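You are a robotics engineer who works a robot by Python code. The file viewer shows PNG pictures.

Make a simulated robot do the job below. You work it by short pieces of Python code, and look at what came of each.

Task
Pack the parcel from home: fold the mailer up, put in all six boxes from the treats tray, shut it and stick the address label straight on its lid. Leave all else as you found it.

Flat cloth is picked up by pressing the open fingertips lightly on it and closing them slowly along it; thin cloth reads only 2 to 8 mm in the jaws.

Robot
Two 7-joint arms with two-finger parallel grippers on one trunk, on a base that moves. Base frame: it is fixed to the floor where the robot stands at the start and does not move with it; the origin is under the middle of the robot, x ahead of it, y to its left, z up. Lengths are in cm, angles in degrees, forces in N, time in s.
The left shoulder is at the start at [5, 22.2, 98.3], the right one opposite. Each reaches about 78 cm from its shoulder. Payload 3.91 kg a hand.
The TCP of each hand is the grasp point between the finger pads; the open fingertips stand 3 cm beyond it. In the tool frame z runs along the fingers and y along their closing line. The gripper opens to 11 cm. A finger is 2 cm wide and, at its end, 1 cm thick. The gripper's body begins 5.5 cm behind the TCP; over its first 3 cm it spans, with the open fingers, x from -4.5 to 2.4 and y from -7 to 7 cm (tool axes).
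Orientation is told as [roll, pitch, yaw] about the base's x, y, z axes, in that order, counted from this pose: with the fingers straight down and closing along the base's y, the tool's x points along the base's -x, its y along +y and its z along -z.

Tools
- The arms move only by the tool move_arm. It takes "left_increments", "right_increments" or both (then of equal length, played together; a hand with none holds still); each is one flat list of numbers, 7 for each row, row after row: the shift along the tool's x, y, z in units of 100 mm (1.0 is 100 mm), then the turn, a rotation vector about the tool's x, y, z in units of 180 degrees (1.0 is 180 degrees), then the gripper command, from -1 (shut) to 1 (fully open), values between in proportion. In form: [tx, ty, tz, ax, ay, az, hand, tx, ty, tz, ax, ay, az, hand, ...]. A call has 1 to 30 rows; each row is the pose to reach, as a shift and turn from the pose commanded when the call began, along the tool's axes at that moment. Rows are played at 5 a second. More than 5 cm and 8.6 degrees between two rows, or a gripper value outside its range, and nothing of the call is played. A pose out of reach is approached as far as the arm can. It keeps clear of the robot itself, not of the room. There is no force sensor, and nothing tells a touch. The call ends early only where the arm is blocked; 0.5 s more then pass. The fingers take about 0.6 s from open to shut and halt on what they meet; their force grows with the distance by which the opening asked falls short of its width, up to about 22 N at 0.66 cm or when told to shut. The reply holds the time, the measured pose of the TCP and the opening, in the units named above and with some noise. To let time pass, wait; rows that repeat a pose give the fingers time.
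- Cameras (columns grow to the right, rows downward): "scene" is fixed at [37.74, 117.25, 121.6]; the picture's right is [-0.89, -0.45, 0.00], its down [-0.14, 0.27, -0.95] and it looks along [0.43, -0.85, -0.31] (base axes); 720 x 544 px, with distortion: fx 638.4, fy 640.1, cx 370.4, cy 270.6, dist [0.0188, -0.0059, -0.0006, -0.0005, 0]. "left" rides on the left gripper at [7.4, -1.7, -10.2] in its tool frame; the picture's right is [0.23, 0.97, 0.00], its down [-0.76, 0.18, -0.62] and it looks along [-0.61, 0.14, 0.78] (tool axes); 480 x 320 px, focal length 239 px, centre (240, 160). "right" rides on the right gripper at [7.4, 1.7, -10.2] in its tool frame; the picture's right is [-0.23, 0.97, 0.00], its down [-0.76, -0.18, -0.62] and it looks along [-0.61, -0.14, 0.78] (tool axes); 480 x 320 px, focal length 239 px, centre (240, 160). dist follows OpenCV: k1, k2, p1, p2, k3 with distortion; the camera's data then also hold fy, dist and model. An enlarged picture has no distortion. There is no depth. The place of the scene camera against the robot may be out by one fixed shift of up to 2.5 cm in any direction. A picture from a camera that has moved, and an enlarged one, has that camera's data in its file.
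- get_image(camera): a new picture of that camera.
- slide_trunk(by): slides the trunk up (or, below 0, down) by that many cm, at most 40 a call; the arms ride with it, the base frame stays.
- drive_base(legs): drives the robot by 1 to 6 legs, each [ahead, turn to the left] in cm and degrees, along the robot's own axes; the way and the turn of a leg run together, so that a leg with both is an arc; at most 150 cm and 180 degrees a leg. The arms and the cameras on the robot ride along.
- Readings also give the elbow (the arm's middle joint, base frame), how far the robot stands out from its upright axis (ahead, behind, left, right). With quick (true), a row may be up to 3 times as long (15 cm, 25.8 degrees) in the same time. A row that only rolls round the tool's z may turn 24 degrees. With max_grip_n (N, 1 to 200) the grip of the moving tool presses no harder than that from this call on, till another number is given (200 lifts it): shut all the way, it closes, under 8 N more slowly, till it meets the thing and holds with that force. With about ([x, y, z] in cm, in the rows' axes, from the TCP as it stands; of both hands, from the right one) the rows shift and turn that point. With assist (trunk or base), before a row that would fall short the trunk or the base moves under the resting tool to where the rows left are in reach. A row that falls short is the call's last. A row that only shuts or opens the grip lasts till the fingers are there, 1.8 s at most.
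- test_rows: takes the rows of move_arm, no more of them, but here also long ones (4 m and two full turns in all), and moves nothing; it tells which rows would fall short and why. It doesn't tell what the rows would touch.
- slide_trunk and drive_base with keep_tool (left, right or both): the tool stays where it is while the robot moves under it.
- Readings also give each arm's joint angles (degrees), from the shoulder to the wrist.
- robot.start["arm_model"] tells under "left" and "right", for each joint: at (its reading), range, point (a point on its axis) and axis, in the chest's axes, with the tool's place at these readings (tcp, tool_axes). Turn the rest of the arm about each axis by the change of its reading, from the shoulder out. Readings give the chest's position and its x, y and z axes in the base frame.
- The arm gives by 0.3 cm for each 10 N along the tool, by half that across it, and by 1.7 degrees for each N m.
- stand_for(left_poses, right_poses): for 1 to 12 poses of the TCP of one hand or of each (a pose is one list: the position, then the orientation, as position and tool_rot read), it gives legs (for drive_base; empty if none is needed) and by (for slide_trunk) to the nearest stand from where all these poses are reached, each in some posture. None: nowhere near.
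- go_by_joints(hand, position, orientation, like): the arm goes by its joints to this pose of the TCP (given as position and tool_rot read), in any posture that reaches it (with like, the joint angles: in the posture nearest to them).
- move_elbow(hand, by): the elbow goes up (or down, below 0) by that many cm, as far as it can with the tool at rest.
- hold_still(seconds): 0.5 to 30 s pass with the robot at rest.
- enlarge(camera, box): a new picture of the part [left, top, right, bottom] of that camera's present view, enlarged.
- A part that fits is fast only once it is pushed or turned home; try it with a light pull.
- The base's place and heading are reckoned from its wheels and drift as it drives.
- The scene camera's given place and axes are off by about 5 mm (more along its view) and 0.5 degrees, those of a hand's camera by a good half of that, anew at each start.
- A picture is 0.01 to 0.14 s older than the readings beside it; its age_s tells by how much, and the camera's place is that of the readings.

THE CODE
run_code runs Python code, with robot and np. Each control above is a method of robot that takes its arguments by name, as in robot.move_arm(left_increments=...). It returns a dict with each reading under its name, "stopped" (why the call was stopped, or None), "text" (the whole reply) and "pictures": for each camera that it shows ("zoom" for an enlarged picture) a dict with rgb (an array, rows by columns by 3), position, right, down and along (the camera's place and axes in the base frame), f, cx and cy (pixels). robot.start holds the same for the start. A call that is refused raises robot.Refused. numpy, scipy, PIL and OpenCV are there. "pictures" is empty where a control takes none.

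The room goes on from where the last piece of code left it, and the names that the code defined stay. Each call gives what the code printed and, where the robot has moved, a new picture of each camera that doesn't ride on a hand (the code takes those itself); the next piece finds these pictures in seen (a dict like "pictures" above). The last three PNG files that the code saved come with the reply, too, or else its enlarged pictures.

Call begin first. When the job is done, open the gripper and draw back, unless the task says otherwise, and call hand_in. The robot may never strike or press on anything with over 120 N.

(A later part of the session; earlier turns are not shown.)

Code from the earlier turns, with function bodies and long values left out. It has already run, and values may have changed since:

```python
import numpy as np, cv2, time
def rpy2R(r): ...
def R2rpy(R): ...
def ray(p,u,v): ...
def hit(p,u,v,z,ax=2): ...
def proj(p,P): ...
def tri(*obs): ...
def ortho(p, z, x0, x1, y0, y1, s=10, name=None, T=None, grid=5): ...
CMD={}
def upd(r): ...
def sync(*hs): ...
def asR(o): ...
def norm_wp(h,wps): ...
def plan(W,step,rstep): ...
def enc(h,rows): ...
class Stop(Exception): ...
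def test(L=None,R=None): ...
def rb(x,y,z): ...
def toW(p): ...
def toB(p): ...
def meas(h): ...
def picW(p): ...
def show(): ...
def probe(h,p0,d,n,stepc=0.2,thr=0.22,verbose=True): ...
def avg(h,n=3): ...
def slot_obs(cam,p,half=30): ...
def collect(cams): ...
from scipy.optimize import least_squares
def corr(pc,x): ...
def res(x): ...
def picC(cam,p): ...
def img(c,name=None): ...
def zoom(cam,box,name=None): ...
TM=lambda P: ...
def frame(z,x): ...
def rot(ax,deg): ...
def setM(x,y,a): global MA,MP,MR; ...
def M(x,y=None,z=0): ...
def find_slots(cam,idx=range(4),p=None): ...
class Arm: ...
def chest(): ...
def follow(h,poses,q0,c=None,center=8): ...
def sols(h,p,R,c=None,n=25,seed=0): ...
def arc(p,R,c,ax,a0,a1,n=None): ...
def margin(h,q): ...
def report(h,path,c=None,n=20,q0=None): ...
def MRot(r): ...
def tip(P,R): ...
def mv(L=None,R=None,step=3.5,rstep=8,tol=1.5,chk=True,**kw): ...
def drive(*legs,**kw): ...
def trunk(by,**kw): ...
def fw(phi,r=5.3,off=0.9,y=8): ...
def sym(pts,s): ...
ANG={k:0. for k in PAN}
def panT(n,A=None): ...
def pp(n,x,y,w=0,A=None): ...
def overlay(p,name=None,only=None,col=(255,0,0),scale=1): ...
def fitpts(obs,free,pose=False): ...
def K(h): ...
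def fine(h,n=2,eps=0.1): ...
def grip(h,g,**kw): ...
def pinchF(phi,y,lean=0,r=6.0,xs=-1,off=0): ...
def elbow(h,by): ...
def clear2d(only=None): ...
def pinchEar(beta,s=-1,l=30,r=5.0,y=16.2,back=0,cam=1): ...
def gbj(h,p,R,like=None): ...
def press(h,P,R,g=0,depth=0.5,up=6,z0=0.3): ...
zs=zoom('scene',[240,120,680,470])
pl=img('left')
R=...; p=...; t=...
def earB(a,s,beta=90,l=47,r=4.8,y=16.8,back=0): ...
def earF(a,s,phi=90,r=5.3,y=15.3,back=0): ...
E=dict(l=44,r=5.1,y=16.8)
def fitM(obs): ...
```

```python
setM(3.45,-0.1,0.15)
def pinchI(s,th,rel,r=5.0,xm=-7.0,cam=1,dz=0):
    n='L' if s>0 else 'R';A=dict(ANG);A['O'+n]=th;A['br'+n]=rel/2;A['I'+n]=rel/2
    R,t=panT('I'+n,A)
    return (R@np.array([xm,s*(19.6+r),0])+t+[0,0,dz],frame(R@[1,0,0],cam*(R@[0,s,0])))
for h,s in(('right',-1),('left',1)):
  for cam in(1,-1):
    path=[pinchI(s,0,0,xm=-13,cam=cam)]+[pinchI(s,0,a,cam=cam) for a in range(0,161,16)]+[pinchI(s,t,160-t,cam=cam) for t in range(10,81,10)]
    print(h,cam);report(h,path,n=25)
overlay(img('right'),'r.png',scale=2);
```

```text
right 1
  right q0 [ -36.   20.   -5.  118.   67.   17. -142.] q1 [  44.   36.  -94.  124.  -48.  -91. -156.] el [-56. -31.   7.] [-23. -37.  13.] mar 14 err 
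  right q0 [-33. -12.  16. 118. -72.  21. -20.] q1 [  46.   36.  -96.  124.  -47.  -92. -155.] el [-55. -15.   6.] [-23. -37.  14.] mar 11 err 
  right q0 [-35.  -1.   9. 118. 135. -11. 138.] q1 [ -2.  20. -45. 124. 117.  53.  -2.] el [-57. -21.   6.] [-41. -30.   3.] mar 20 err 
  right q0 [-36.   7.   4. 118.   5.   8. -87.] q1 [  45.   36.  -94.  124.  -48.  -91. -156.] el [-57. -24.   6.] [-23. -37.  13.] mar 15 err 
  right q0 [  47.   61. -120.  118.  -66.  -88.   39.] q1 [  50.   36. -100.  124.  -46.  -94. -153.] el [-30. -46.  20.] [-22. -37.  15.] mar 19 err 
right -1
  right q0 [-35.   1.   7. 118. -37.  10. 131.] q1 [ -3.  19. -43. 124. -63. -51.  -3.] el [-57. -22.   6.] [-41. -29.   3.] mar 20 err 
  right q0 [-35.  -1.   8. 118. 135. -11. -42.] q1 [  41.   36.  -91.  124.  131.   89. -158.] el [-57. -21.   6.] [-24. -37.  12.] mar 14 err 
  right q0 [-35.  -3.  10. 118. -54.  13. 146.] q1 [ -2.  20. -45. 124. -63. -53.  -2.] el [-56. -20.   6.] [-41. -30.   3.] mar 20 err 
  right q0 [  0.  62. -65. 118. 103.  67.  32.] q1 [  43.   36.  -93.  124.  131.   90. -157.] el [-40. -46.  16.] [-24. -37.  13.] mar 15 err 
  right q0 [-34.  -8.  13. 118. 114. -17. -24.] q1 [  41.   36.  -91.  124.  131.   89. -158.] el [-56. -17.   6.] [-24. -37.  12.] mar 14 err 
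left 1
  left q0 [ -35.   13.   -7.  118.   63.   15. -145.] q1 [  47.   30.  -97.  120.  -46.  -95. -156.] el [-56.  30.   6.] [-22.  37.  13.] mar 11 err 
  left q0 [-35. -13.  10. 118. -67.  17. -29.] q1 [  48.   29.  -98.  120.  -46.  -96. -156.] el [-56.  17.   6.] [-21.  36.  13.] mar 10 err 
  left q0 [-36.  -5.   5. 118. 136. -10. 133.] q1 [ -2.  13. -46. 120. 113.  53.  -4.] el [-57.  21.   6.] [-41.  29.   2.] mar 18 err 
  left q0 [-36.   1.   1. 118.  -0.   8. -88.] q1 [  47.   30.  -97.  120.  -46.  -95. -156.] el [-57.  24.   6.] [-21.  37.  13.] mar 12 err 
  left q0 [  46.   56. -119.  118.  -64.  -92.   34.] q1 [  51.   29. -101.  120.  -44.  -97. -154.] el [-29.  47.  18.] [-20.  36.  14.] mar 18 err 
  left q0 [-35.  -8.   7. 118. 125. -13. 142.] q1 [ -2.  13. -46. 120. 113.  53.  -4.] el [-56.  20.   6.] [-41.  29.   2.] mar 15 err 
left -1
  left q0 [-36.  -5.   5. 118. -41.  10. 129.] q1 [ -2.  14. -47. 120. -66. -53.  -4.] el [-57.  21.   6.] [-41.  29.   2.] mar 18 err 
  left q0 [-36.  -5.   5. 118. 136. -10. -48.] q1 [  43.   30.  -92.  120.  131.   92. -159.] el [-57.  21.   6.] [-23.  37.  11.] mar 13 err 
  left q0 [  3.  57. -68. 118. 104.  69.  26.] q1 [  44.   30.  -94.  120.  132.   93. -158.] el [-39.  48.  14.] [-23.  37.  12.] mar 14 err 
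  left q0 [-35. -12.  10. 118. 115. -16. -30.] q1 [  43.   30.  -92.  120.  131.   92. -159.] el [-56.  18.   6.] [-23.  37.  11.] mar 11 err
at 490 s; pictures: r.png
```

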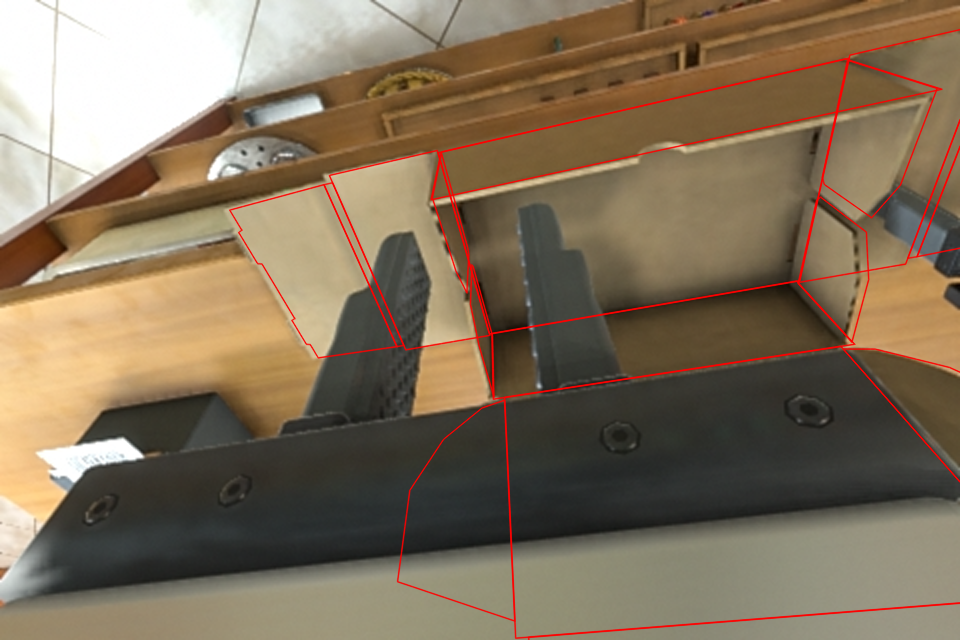

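```python
mv(L=[(M(1,20,10),),([-4,24,20],None,3),([-8,20,36],[0,-10,-10])])
mv(R=[([-14,-26,20],[0,-30,0],2.5)])
p,R=pinchI(-1,0,0,xm=-14)
gbj('right',p+[0,-2,16],R,like=[60,75,-125,130,-66,-88,39])
t=test(R=[(p,R)]+[pinchI(-1,0,a) for a in range(0,161,16)]+[pinchI(-1,t,160-t) for t in range(10,81,10)]);print(t)
mv(R=[(p,R)]);print(fine('right'))
zs=zoom('scene',[250,200,620,490]);overlay(zs,'z2.png');overlay(img('right'),'r.png',scale=2);pl=img('left');overlay(pl,'l.png',scale=2);show()
```

```text
NOT RUN (chunk 0): right hand would fall short: row 5, 6 (row 5: joint 4 at its end (1 is at the shoulder); short by 0.7 cm and 1.0 degrees; the last pose is in reach with the trunk moved by -10.0 cm; with assist the robot looks for a place from which the rows are in reach)
Traceback (most recent call last):
  File "code62", line 2, in <module>
    mv(R=[([-14,-26,20],[0,-30,0],2.5)])
    ~~^^^^^^^^^^^^^^^^^^^^^^^^^^^^^^^^^^
  File "code24", line 12, in mv
    print('NOT RUN (chunk %d):'%i,t);raise Stop('test')
                                     ^^^^^^^^^^^^^^^^^^
Stop: test
at 493 s; pictures: scene
```

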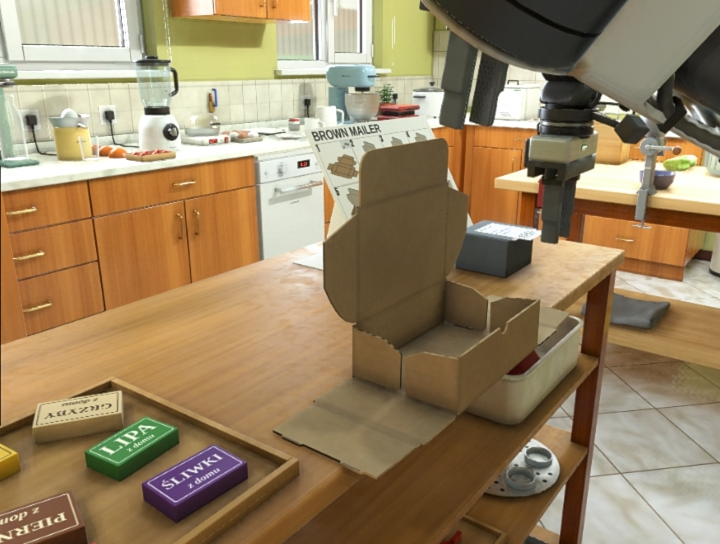

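```python
mv(R=[([-10,-36,20],[0,-10,0],2.5)])
p,R=pinchI(-1,0,0,xm=-14)
for q,el in sols('right',[-10,-38,15],R,n=20):print(q.round(),el.round())
gbj('right',[-10,-38,15],R,like=[60,100,-125,125,-66,-88,39])
t=test(R=[([-11,-33,3],R),(p,R)]+[pinchI(-1,0,a) for a in range(0,161,16)]+[pinchI(-1,t,160-t) for t in range(10,81,10)]);print(t)
show()
```

```text
[  51.  -23.  102.  134. -133.  112.    7.] [-19. -11.  13.]
[  50.  -23.  101.  134.   48. -112. -172.] [-20. -11.  13.]
[ -44.   28.   35.  134. -128.   10.   81.] [-58. -36.  11.]
[ -38.   21.   36.  134.   67.  -18. -118.] [-57. -33.   9.]
[ 127.  141. -147.  134.  -40.   -8.   -1.] [-58. -41.  16.]
[ 133.  147. -146.  134. -156.    6.  112.] [-58. -38.  13.]
[   8.  -19.   66.  134. -114.   77.   30.] [-36. -13.   3.]
[ 169.   68.  128.  134.  113.   73. -117.] [-38. -49.  40.]
[-52.  38.  33. 134. 147.   7. 172.] [-58. -40.  16.]
[ 133.  147. -146.  134.   24.   -6.  -68.] [-58. -38.  13.]
[120.  31. 146. 134. 134. 114. -91.] [-19. -37.  42.]
right [106.0, 120.8, -142.2, 133.9, -72.7, -30.2, 42.6] None
every row is in reach
left pos [-8.22 19.98 36.08] rot [ 0.1 -9.7 -9.5] open 3.05 err [-0.22 -0.02  0.08] J [123.0, 47.5, -83.3, 107.4, -66.2, 106.0, -124.8] elb [-23.15  44.26  43.6 ]
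right pos [ -9.96 -37.94  15.1 ] rot [-89.8   0.1  90.1] open 2.49 err [0. 0. 0.] J [106.0, 120.8, -142.2, 133.9, -72.7, -30.2, 42.6] elb [-53.88 -46.76  26.37]
t 499.5 chest [-46.08   1.42  31.44] stopped None
at 500 s; pictures: scene
```

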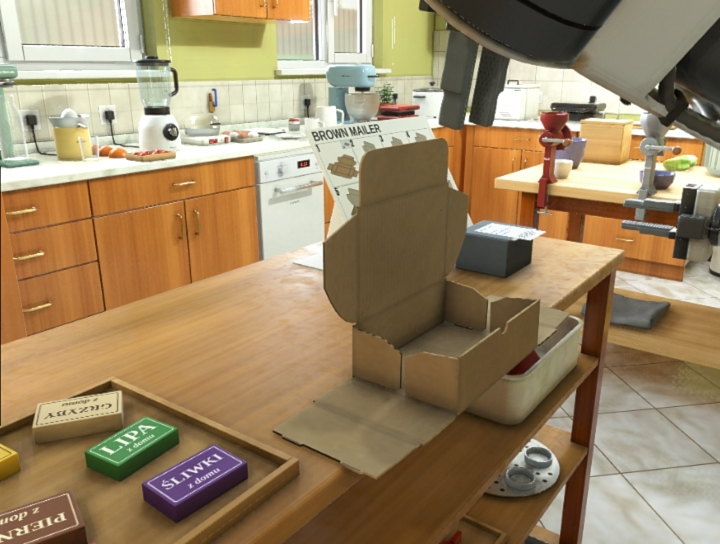

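```python
mv(R=[([-11,-33,3],R),(p,R)]);print(fine('right'))
zs=zoom('scene',[250,240,610,490]);overlay(zs,'z2.png');pr=img('right');overlay(pr,'r.png',scale=2);zl=zoom('left',[0,0,300,200]);overlay(zl,'l.png',scale=2);show()
```

```text
[-0.   -0.12  0.03]
left pos [-8.22 19.98 36.07] rot [ 0.1 -9.7 -9.5] open 3.05 err [-0.22 -0.02  0.07] J [123.0, 47.5, -83.2, 107.3, -66.2, 106.0, -124.8] elb [-22.93  44.14  43.17]
right pos [-10.49 -24.86   0.15] rot [-90.    0.   90.4] open 2.49 err [-0.   -0.12  0.03] J [46.3, 60.9, -121.3, 117.8, -67.0, -90.2, 39.2] elb [-29.98 -46.05  19.69]
t 502.4 chest [-45.96   1.33  31.52] stopped None
at 502 s; pictures: scene, z2.png, r.png, l.png
```

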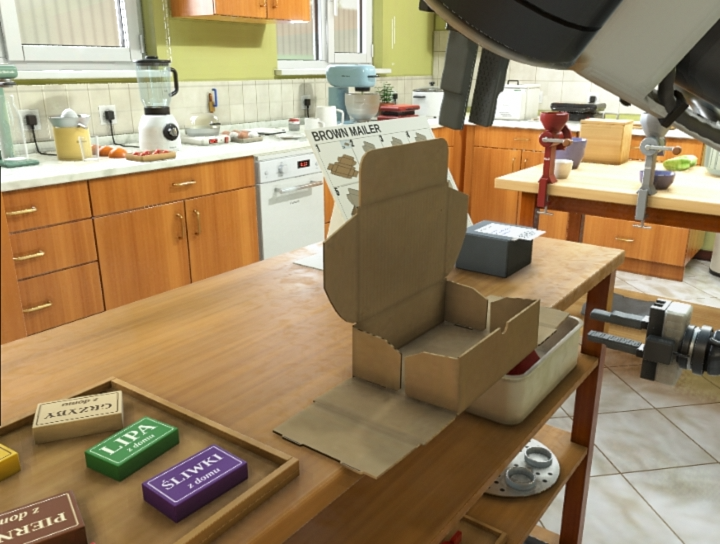

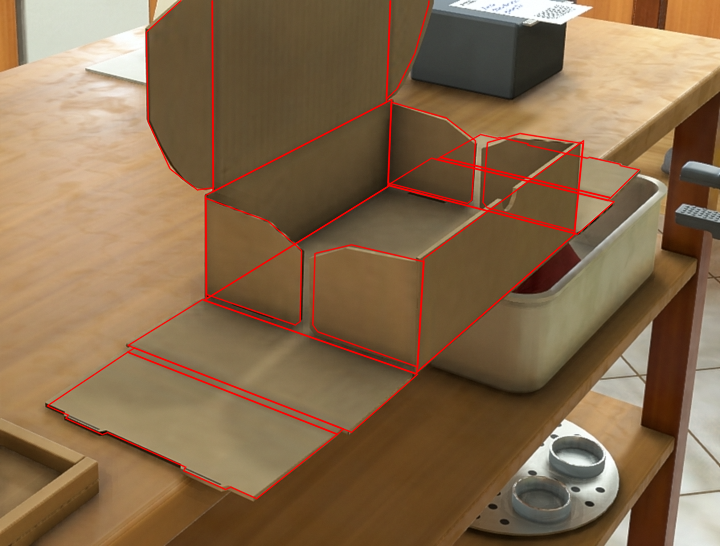

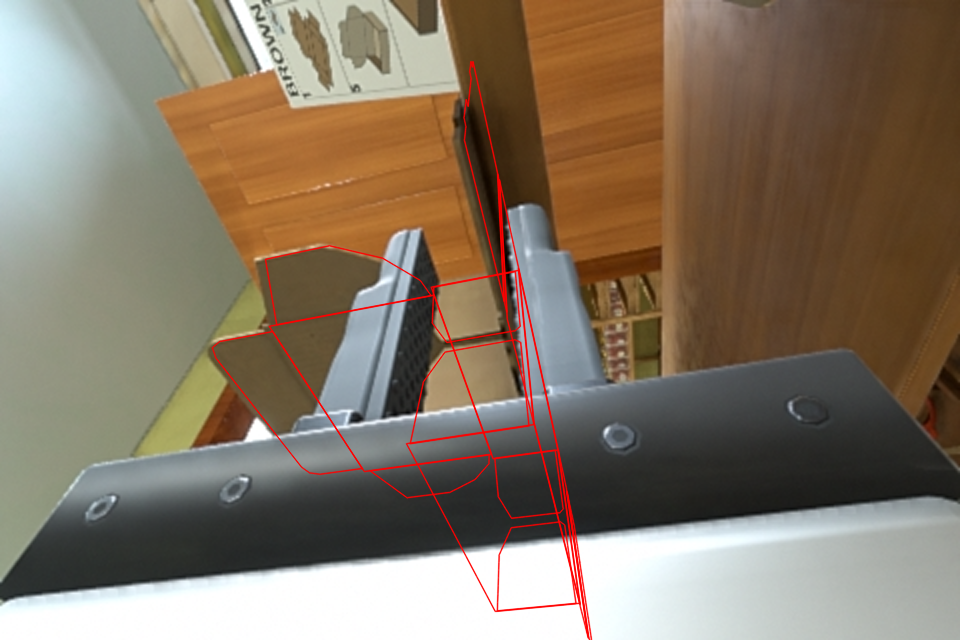

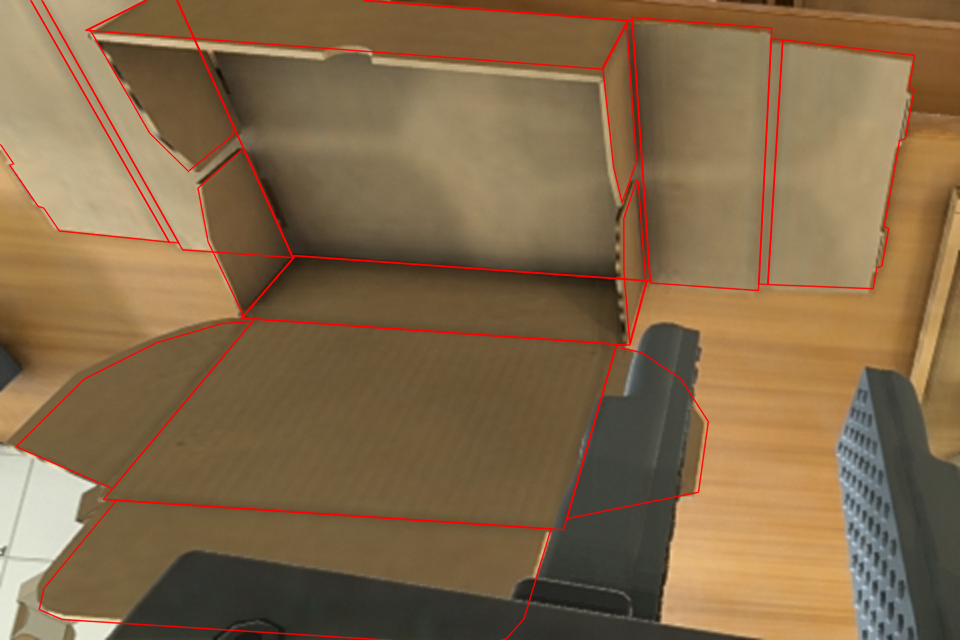

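```python
z=zoom('scene',[345,320,475,420],'z1.png');z2=zoom('scene',[435,270,555,360],'z2.png');z3=zoom('left',[150,0,230,120],'z3.png')
```

```text
at 502 s; pictures: z1.png, z2.png, z3.png
```

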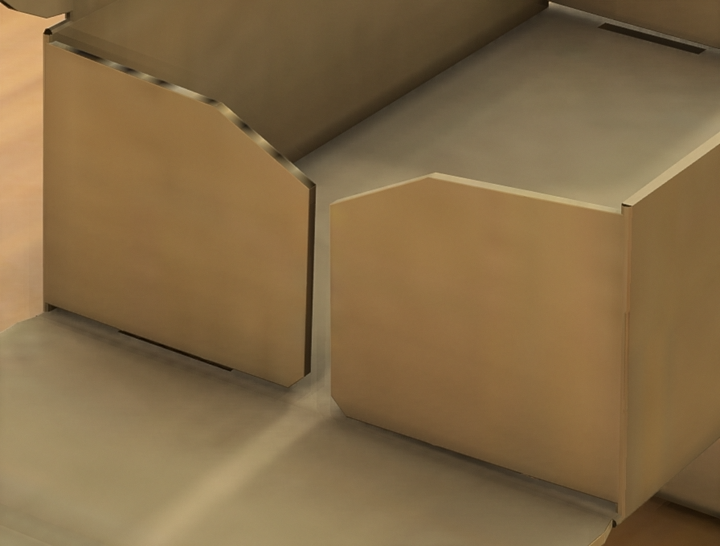

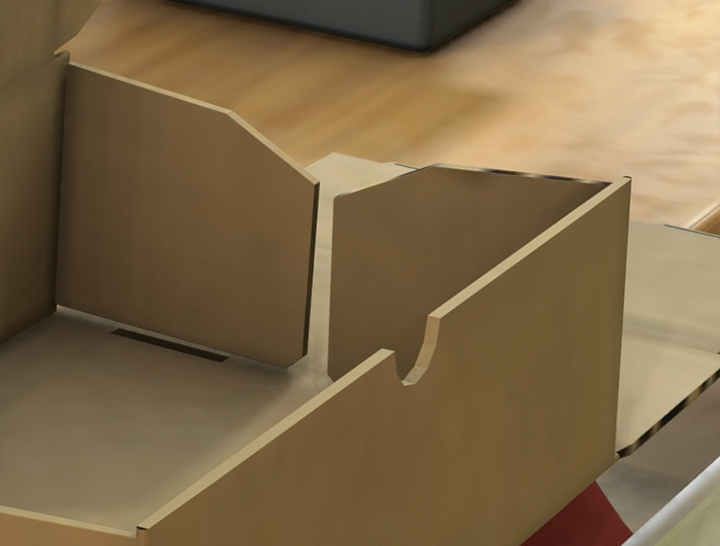

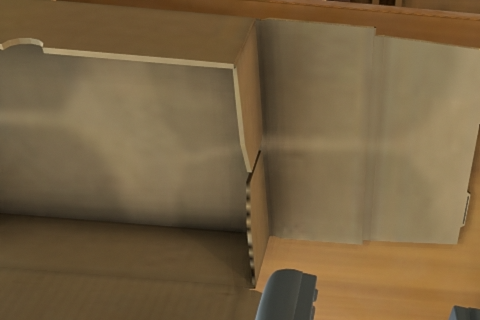

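```python
mv(L=[([-5,10,22],[0,0,90],3),pinchF(91,3.5,r=12,xs=1),pinchF(91,3.5,r=5.6,xs=1)]);print(grip('left',0))
mv(L=[pinchF(a,3.5,r=5.6,xs=1) for a in (85,80)])
upd(robot.hold_still(seconds=11))
mv(L=[pinchF(a,3.5,r=5.6,xs=1) for a in (85,89)])
mv(L=[(None,None,g) for g in (1,2,3,3)])
mv(L=[pinchF(89,3.5,r=14,xs=1),([-8,12,30],[0,0,0])])
ANG['F']=89.5
zs=zoom('scene',[250,240,610,490]);overlay(zs,'z2.png');z=zoom('scene',[345,320,475,420],'z1.png');zl=zoom('left',[0,0,330,220]);overlay(zl,'l.png',scale=2)
```

```text
0.29
at 525 s; pictures: scene, z2.png, z1.png, l.png
```

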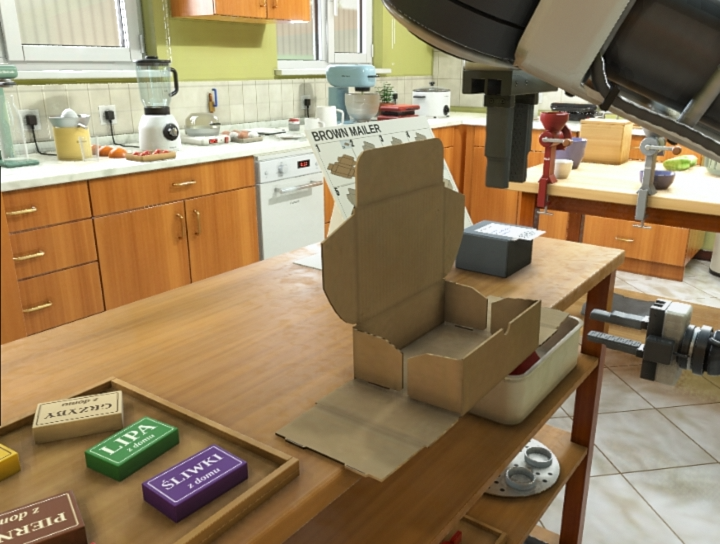

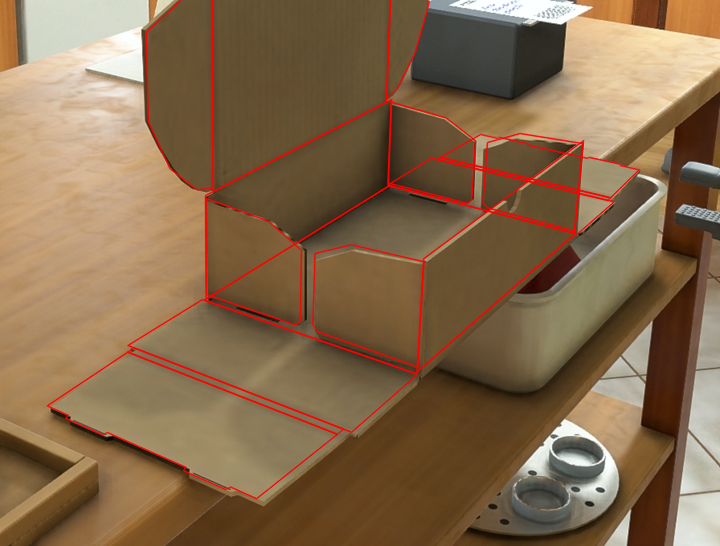

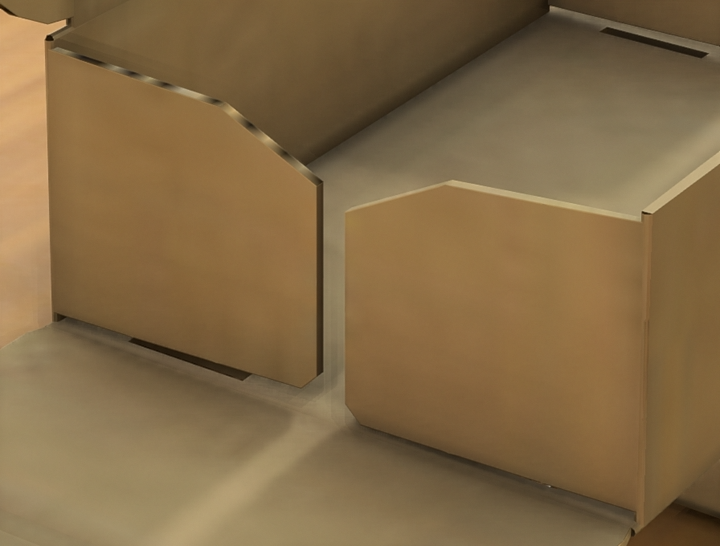

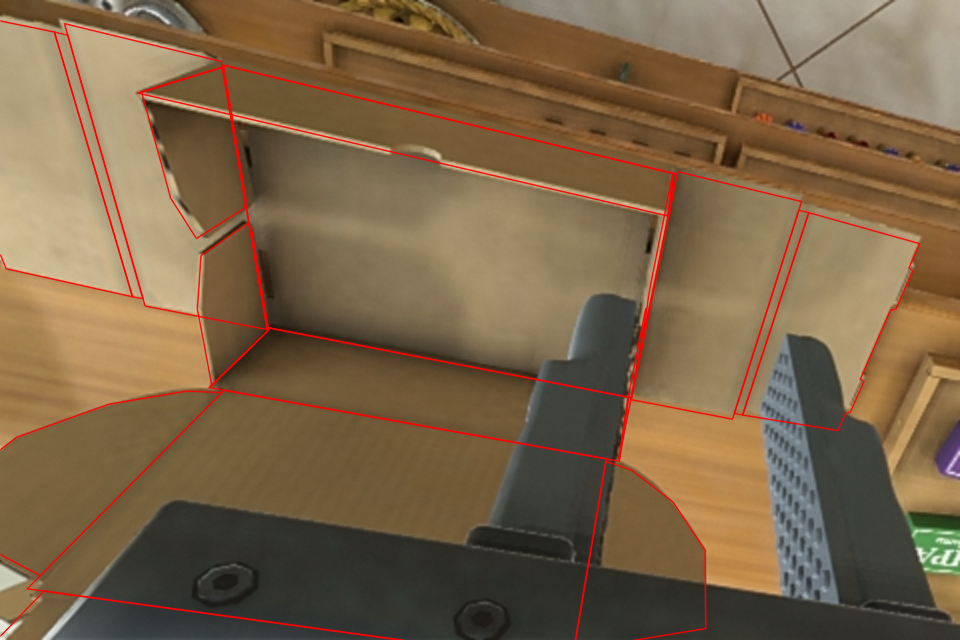

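```python
setM(3.35,0,0.35);ANG['F']=90;ANG['B']=89
XM=-7.35
mv(R=[pinchI(-1,0,0,xm=XM)],step=2);print(fine('right',1));print(grip('right',0))
def setside(s,th,rel):
    n='L' if s>0 else 'R';ANG['O'+n]=th;ANG['br'+n]=ANG['I'+n]=rel/2
mv(R=[pinchI(-1,0,a,xm=XM,dz=0.05) for a in range(6,79,6)]);setside(-1,0,78)
overlay(zoom('scene',[400,230,660,420]),'z1.png');overlay(img('left'),'l.png',scale=2);overlay(img('right'),'r.png',scale=2);show()
```

```text
[-0.12  0.24  0.04]
0.23
left pos [-8.28 12.05 30.27] rot [0.1 0.1 0.3] open 3.03 err [-0.28  0.05  0.27] J [117.0, 33.7, -88.2, 104.3, -63.7, 100.4, -106.4] elb [-17.95  38.44  43.25]
right pos [ -4.02 -20.31   5.54] rot [-90.3  77.5  89.9] open 0.23 err [-0.14  0.24  0.1 ] J [63.4, 54.1, -123.6, 122.8, -50.9, -89.1, -45.7] elb [-24.48 -44.15  22.17]
t 531.1 chest [-45.89   1.38  31.37] stopped None
at 531 s; pictures: scene, z1.png, l.png, r.png
```

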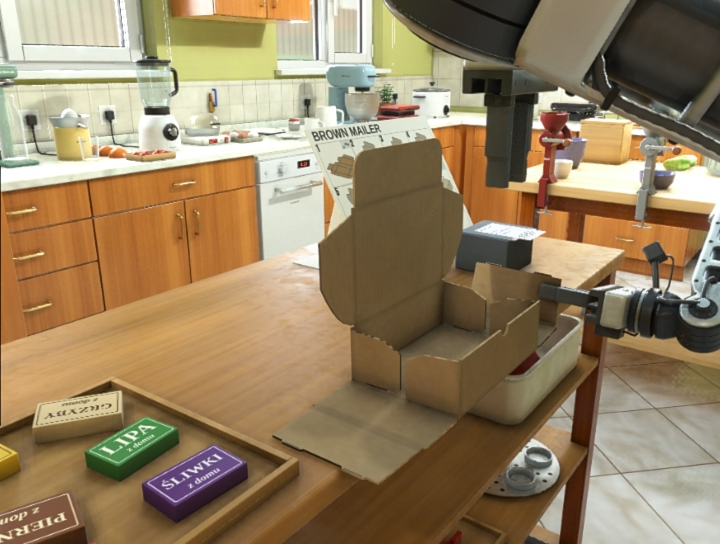

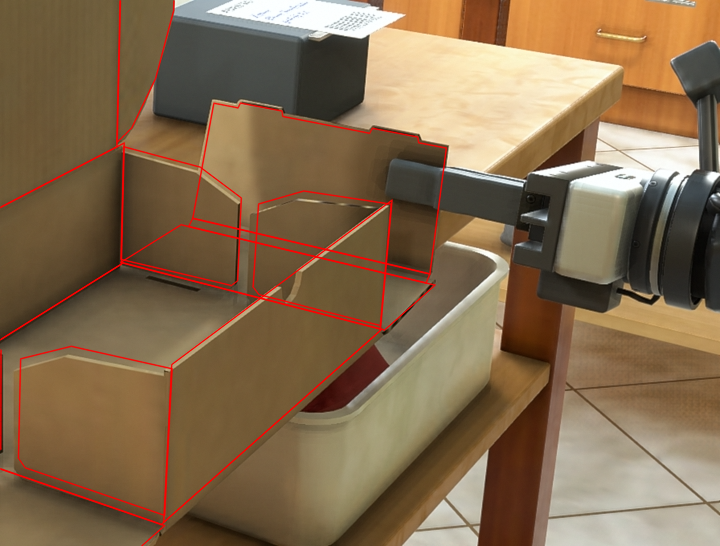

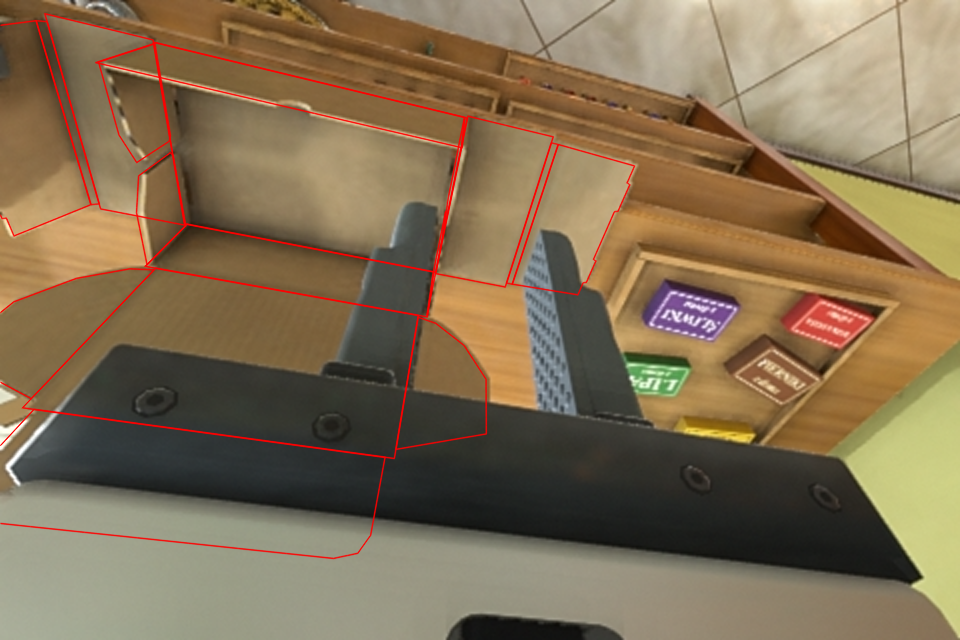

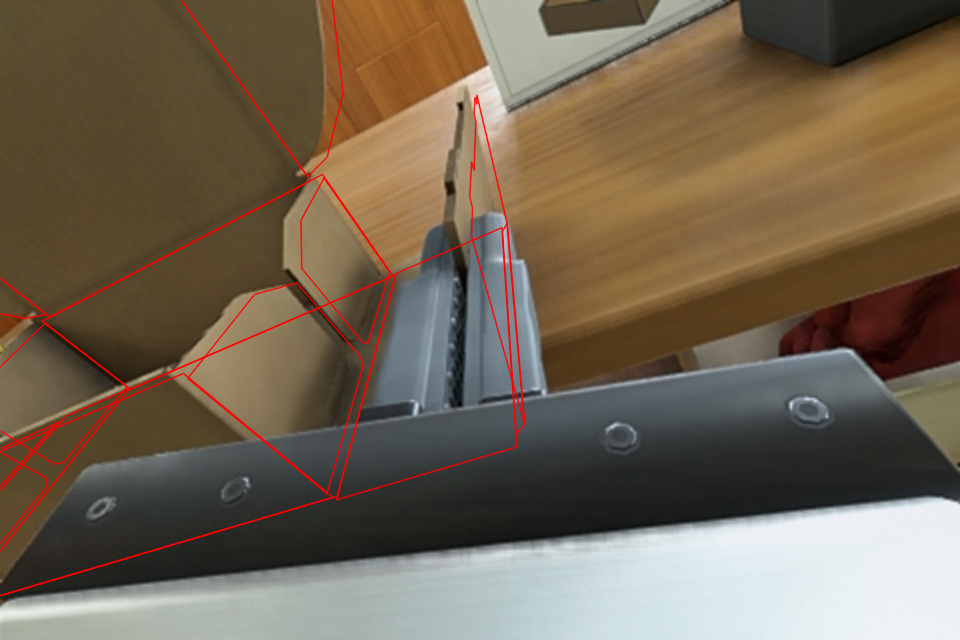

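```python
mv(R=[pinchI(-1,0,a,xm=XM,dz=0.05) for a in list(range(84,157,6))+[160]]);setside(-1,0,160)
overlay(img('right'),'r.png',scale=2);show()
upd(robot.hold_still(seconds=15))
mv(R=[pinchI(-1,0,a,xm=XM,dz=0.05) for a in list(range(152,107,-7))+[108]]);setside(-1,0,108)
mv(R=[(None,None,g) for g in (1,2,2.5,2.5)])
zs=zoom('scene',[330,260,610,450]);overlay(zs,'z1.png');pr=img('right');overlay(pr,'r2.png',scale=2)
```

```text
left pos [-8.29 12.05 30.26] rot [0.1 0.1 0.3] open 3.03 err [-0.29  0.05  0.26] J [116.8, 33.7, -88.3, 104.5, -63.8, 100.2, -106.3] elb [-17.95  38.44  43.25]
right pos [ -3.93 -14.19   2.7 ] rot [ 90.   20.1 -89.6] open 0.23 err [-0.02  0.26  0.23] J [58.0, 40.3, -121.2, 115.7, -48.0, -95.7, -130.7] elb [-21.08 -39.06  18.29]
t 534.3 chest [-46.09   1.41  31.59] stopped None
at 553 s; pictures: scene, r.png, z1.png, r2.png
```

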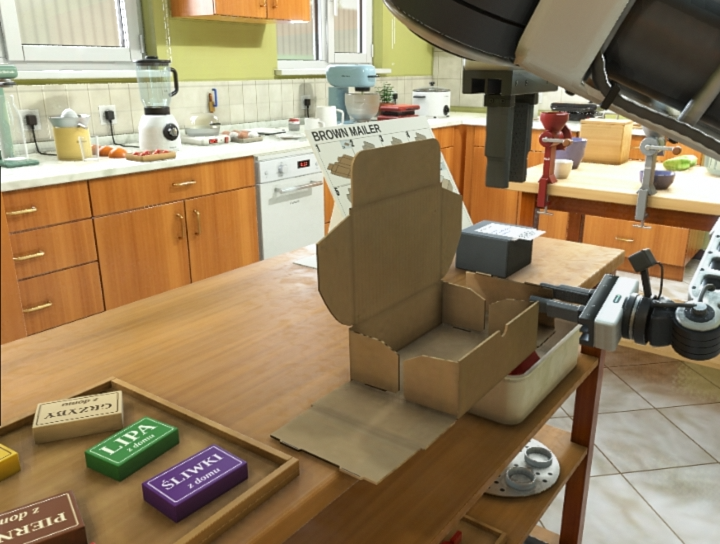

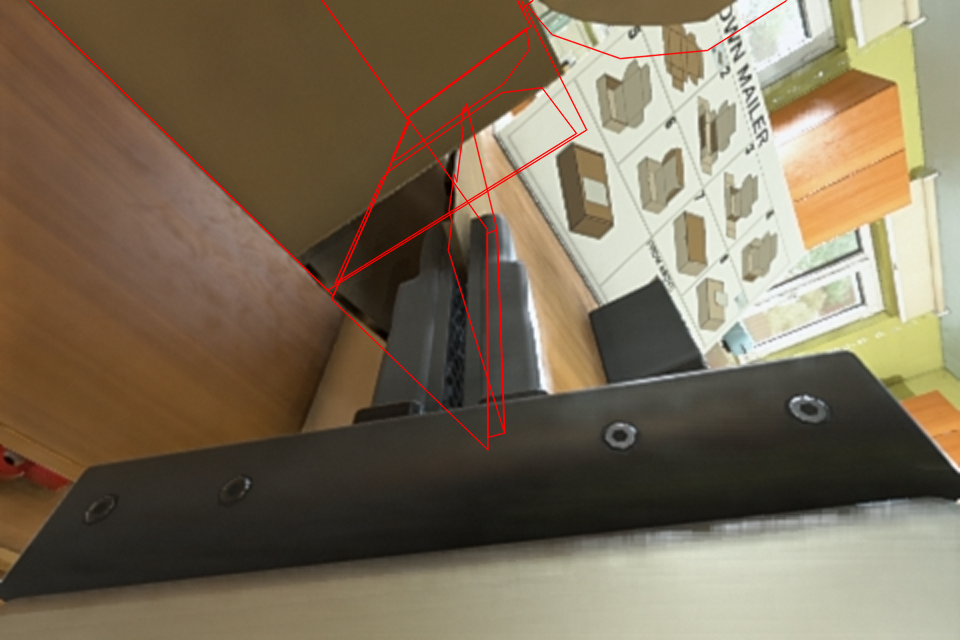

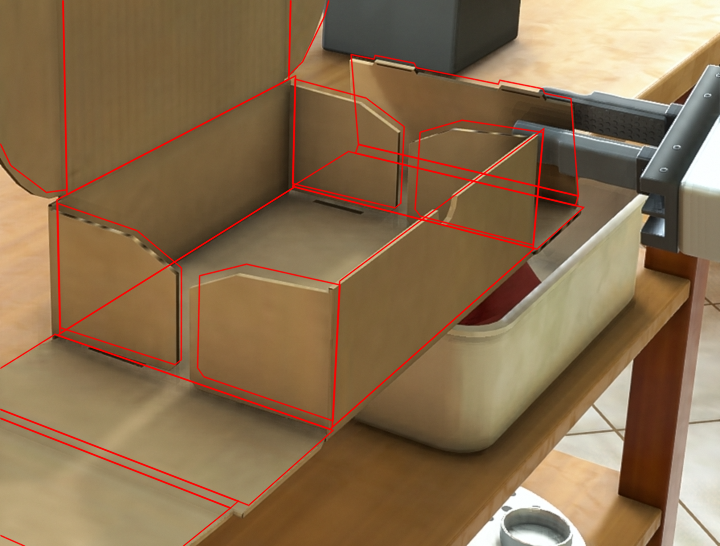

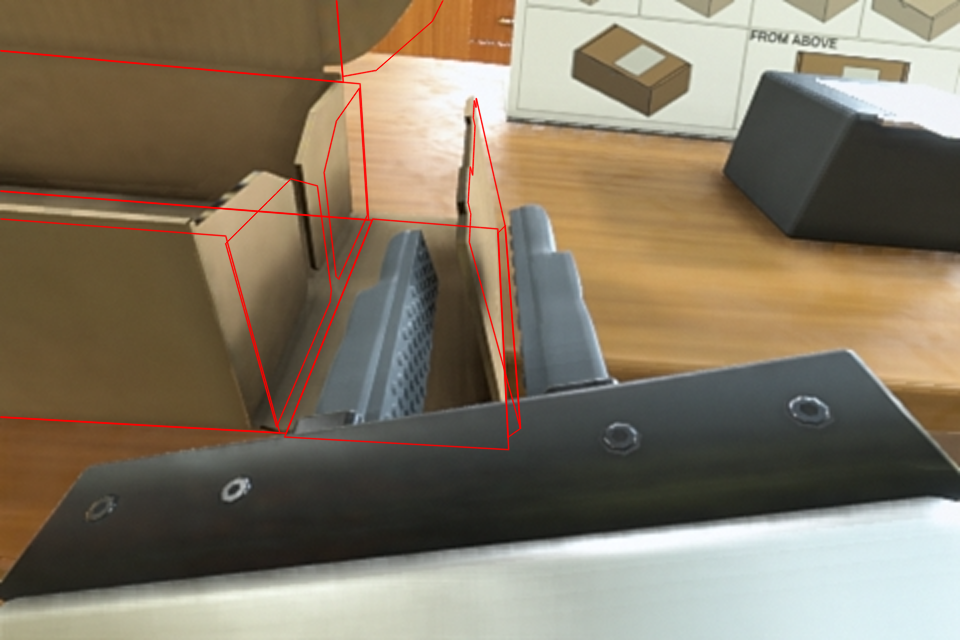

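```python
def fitside(obs,s,free=('rel',),pose=True):
    n='L' if s>0 else 'R';v={'th':ANG['O'+n],'rel':ANG['br'+n]*2}
    def f(x):
        for k,a in zip(free,x):v[k]=a
        setside(s,v['th'],v['rel'])
        if pose:setM(*x[-3:])
        return np.concatenate([(proj(p,pp(nm,a,b))[0]-uv)*np.linalg.norm(pp(nm,a,b)-p['position'])/p['f'] for p,nm,a,b,uv in obs])
    r=least_squares(f,[v[k] for k in free]+([MP[0],MP[1],MA] if pose else []));f(r.x);print(v,MP,round(MA,2),'res cm',r.fun.round(2))
h2=lambda u,v:(u/2-.25,v/2-.25)
fitside([(pr,'F',-14.65,-11.7,h2(193,224)),(pr,'F',-7.55,-11.7,h2(247,425)),(pr,'IR',-6.95,-26.55,h2(462,222)),(pr,'IR',6.95,-26.55,h2(470,100)),
(zs,'F',-14.65,11.7,(331,286)),(zs,'F',-14.65,-11.7,(537,132)),(zs,'B',14.65,11.7,(52,205)),(zs,'F',-7.55,11.7,(325,437))],-1)
overlay(zs,'z1.png');overlay(pr,'r2.png',scale=2);
```

```text
{'th': 0, 'rel': np.float64(102.24001051583937)} [3.29 0.94 0.  ] 0.87 res cm [-0.03  0.21  0.31  0.17  0.    0.28 -0.02 -0.36  0.03  0.16 -0.    0.01 -0.33  0.12 -0.02  0.02]
at 553 s; pictures: z1.png, r2.png
```

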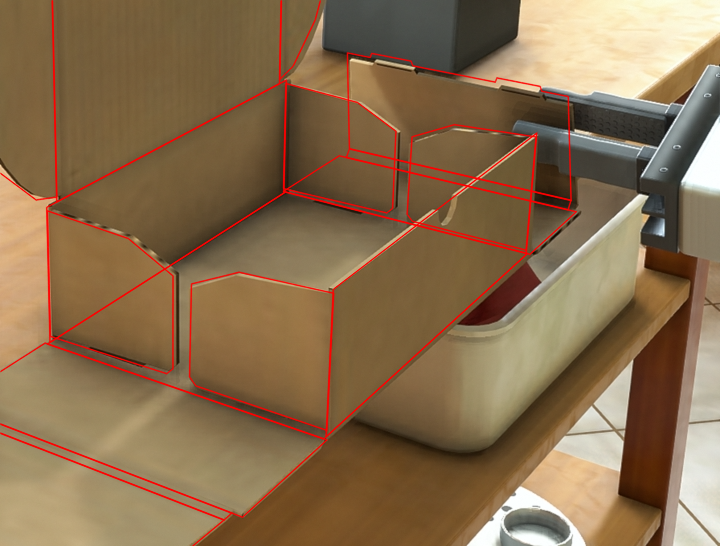

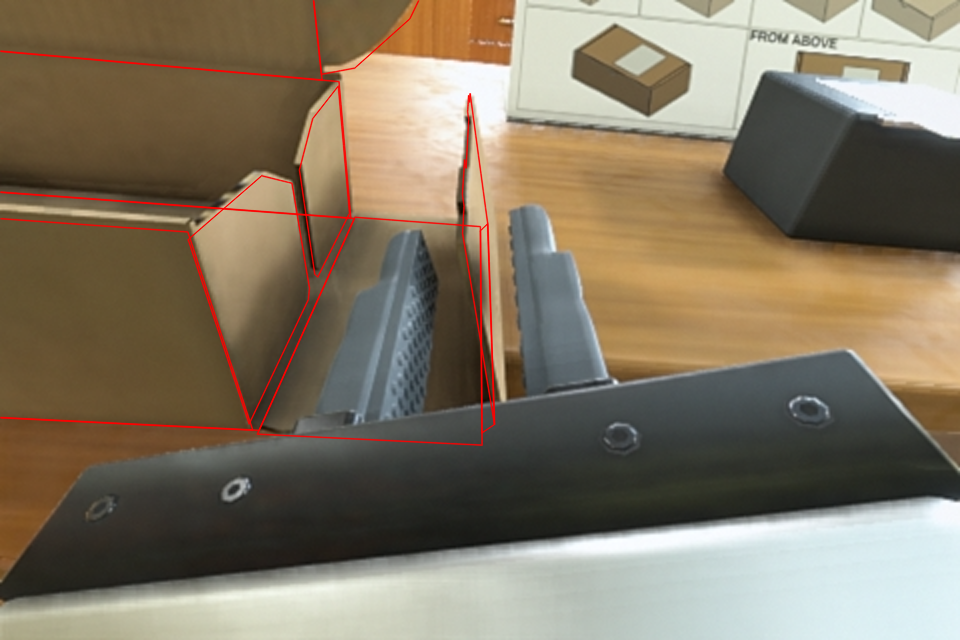

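```python
p0,R0_,_=CMD['right']
Rv=frame([1,0,-0.35],[0,0,1])
print(test(R=[(p0+[-6,0,0],),([-11,-21,5],Rv)]))
mv(R=[(p0+[-6,0,0],)]);mv(R=[([-10,-20,5],frame([1,0,0],[0,0,1]),5)])
pr=img('right');overlay(pr,'r2.png',scale=2)
u,v=proj(pr,pp('OR',-7.2,-19))[0];print(u,v)
z=zoom('right',[u-45,v-35,u+45,v+25],'z1.png');overlay(z,'z2.png',scale=1.5);
```

```text
every row is in reach
234.44515759835846 156.793100415932
at 555 s; pictures: scene, r2.png, z1.png, z2.png
```

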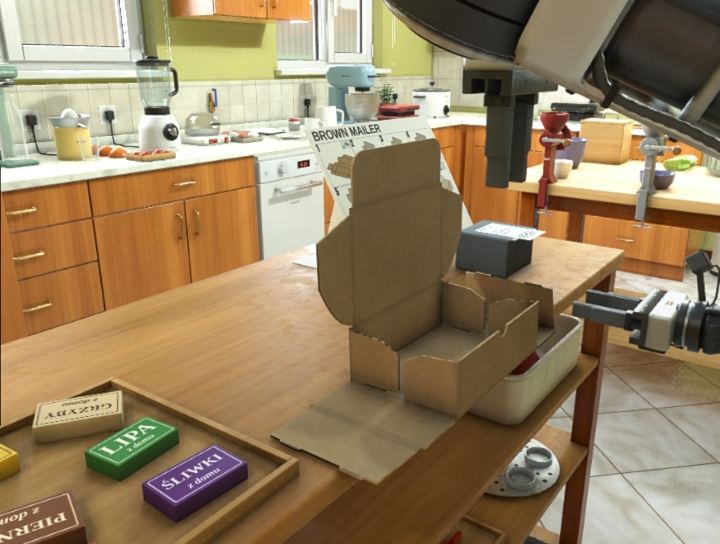

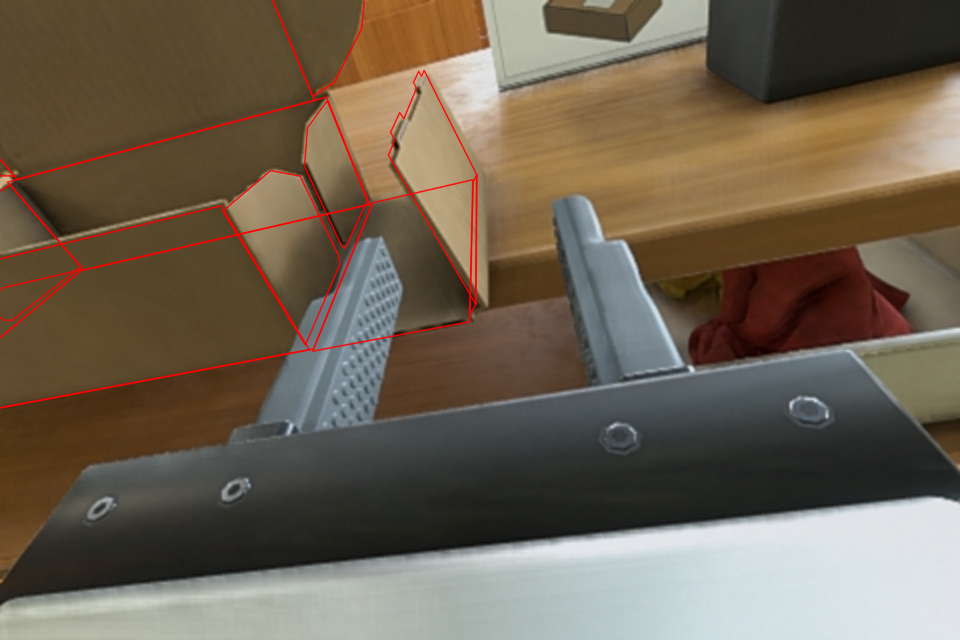

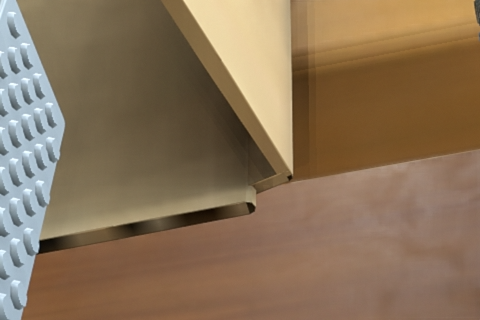

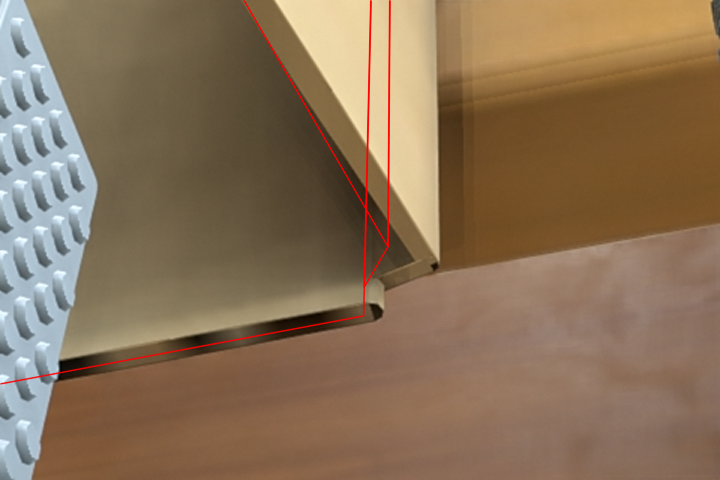

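```python
B1={1:0.,-1:10.}
def setside(s,th,rel):
    n='L' if s>0 else 'R';ANG['O'+n]=th;ANG['br'+n]=B1[s];ANG['I'+n]=rel-B1[s]
def pinchI(s,th,rel,r=5.0,xm=-7.35,cam=1,dz=0):
    n='L' if s>0 else 'R';A=dict(ANG);A['O'+n]=th;A['br'+n]=B1[s];A['I'+n]=rel-B1[s]
    R,t=panT('I'+n,A)
    return (R@np.array([xm,s*(19.6+r),0])+t+[0,0,dz],frame(R@[1,0,0],cam*(R@[0,s,0])))
def fitside(obs,s,free=('rel',),pose=True):
    n='L' if s>0 else 'R';v={'th':ANG['O'+n],'rel':ANG['br'+n]+ANG['I'+n],'b1':B1[s]}
    def f(x):
        for k,a in zip(free,x):v[k]=a
        B1[s]=v['b1'];setside(s,v['th'],v['rel'])
        if pose:setM(*x[-3:])
        return np.concatenate([(proj(p,pp(nm,a,b))[0]-uv)*np.linalg.norm(pp(nm,a,b)-p['position'])/p['f'] for p,nm,a,b,uv in obs])
    r=least_squares(f,[v[k] for k in free]+([MP[0],MP[1],MA] if pose else []));f(r.x);print({k:round(float(a),1) for k,a in v.items()},MP,round(MA,2),'res cm',r.fun.round(2))
fitside([(pr,'F',-14.65,-11.7,h2(225,203)),(pr,'F',-7.55,-11.7,h2(308,348)),(pr,'IR',-6.95,-26.55,h2(392,164)),(pr,'IR',6.95,-26.55,h2(424,76)),
(z,'IR',-7.2,-19.6,(288,177)),(z,'OR',-7.7,-19.0,(249,208)),
(zs,'F',-14.65,11.7,(331,286)),(zs,'F',-14.65,-11.7,(537,132)),(zs,'B',14.65,11.7,(52,205)),(zs,'F',-7.55,11.7,(325,437))],-1,free=('rel','b1'))
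overlay(pr,'r2.png',scale=2);overlay(z,'z2.png',scale=1.5)
mv(L=[(M(0,4,22),MRot([0,0,0]),3)])
press('left',M(0.5,4),MRot([0,0,0]),g=3,depth=0.7,up=9)
overlay(img('left'),'l.png',scale=2);show()
```

```text
{'th': 0.0, 'rel': 105.0, 'b1': 19.2} [3.28 0.82 0.  ] 0.8 res cm [ 0.02  0.06  0.24  0.04 -0.05  0.03  0.08  0.04 -0.12 -0.03 -0.01  0.04  0.08  0.12  0.07 -0.02 -0.26  0.08  0.03 -0.03]
press [3.74 4.8  0.29] e [ 0.05 -0.22 -0.01]
left pos [3.74 4.8  3.29] rot [0.  0.2 0.7] open 3.0 err [ 0.02 -0.03  0.68] J [86.3, 12.1, -103.9, 72.4, -88.8, 75.1, -118.6] elb [-11.61  27.92  29.45]
right pos [-10.   -19.81   5.36] rot [  26.8   89.7 -152.9] open 5.04 err [-0.    0.19  0.36] J [45.6, 57.8, -114.6, 127.8, -62.5, -91.2, -64.5] elb [-28.96 -44.78  19.3 ]
t 558.3 chest [-46.14   1.38  32.12] stopped None
at 558 s; pictures: scene, r2.png, z2.png, l.png
```

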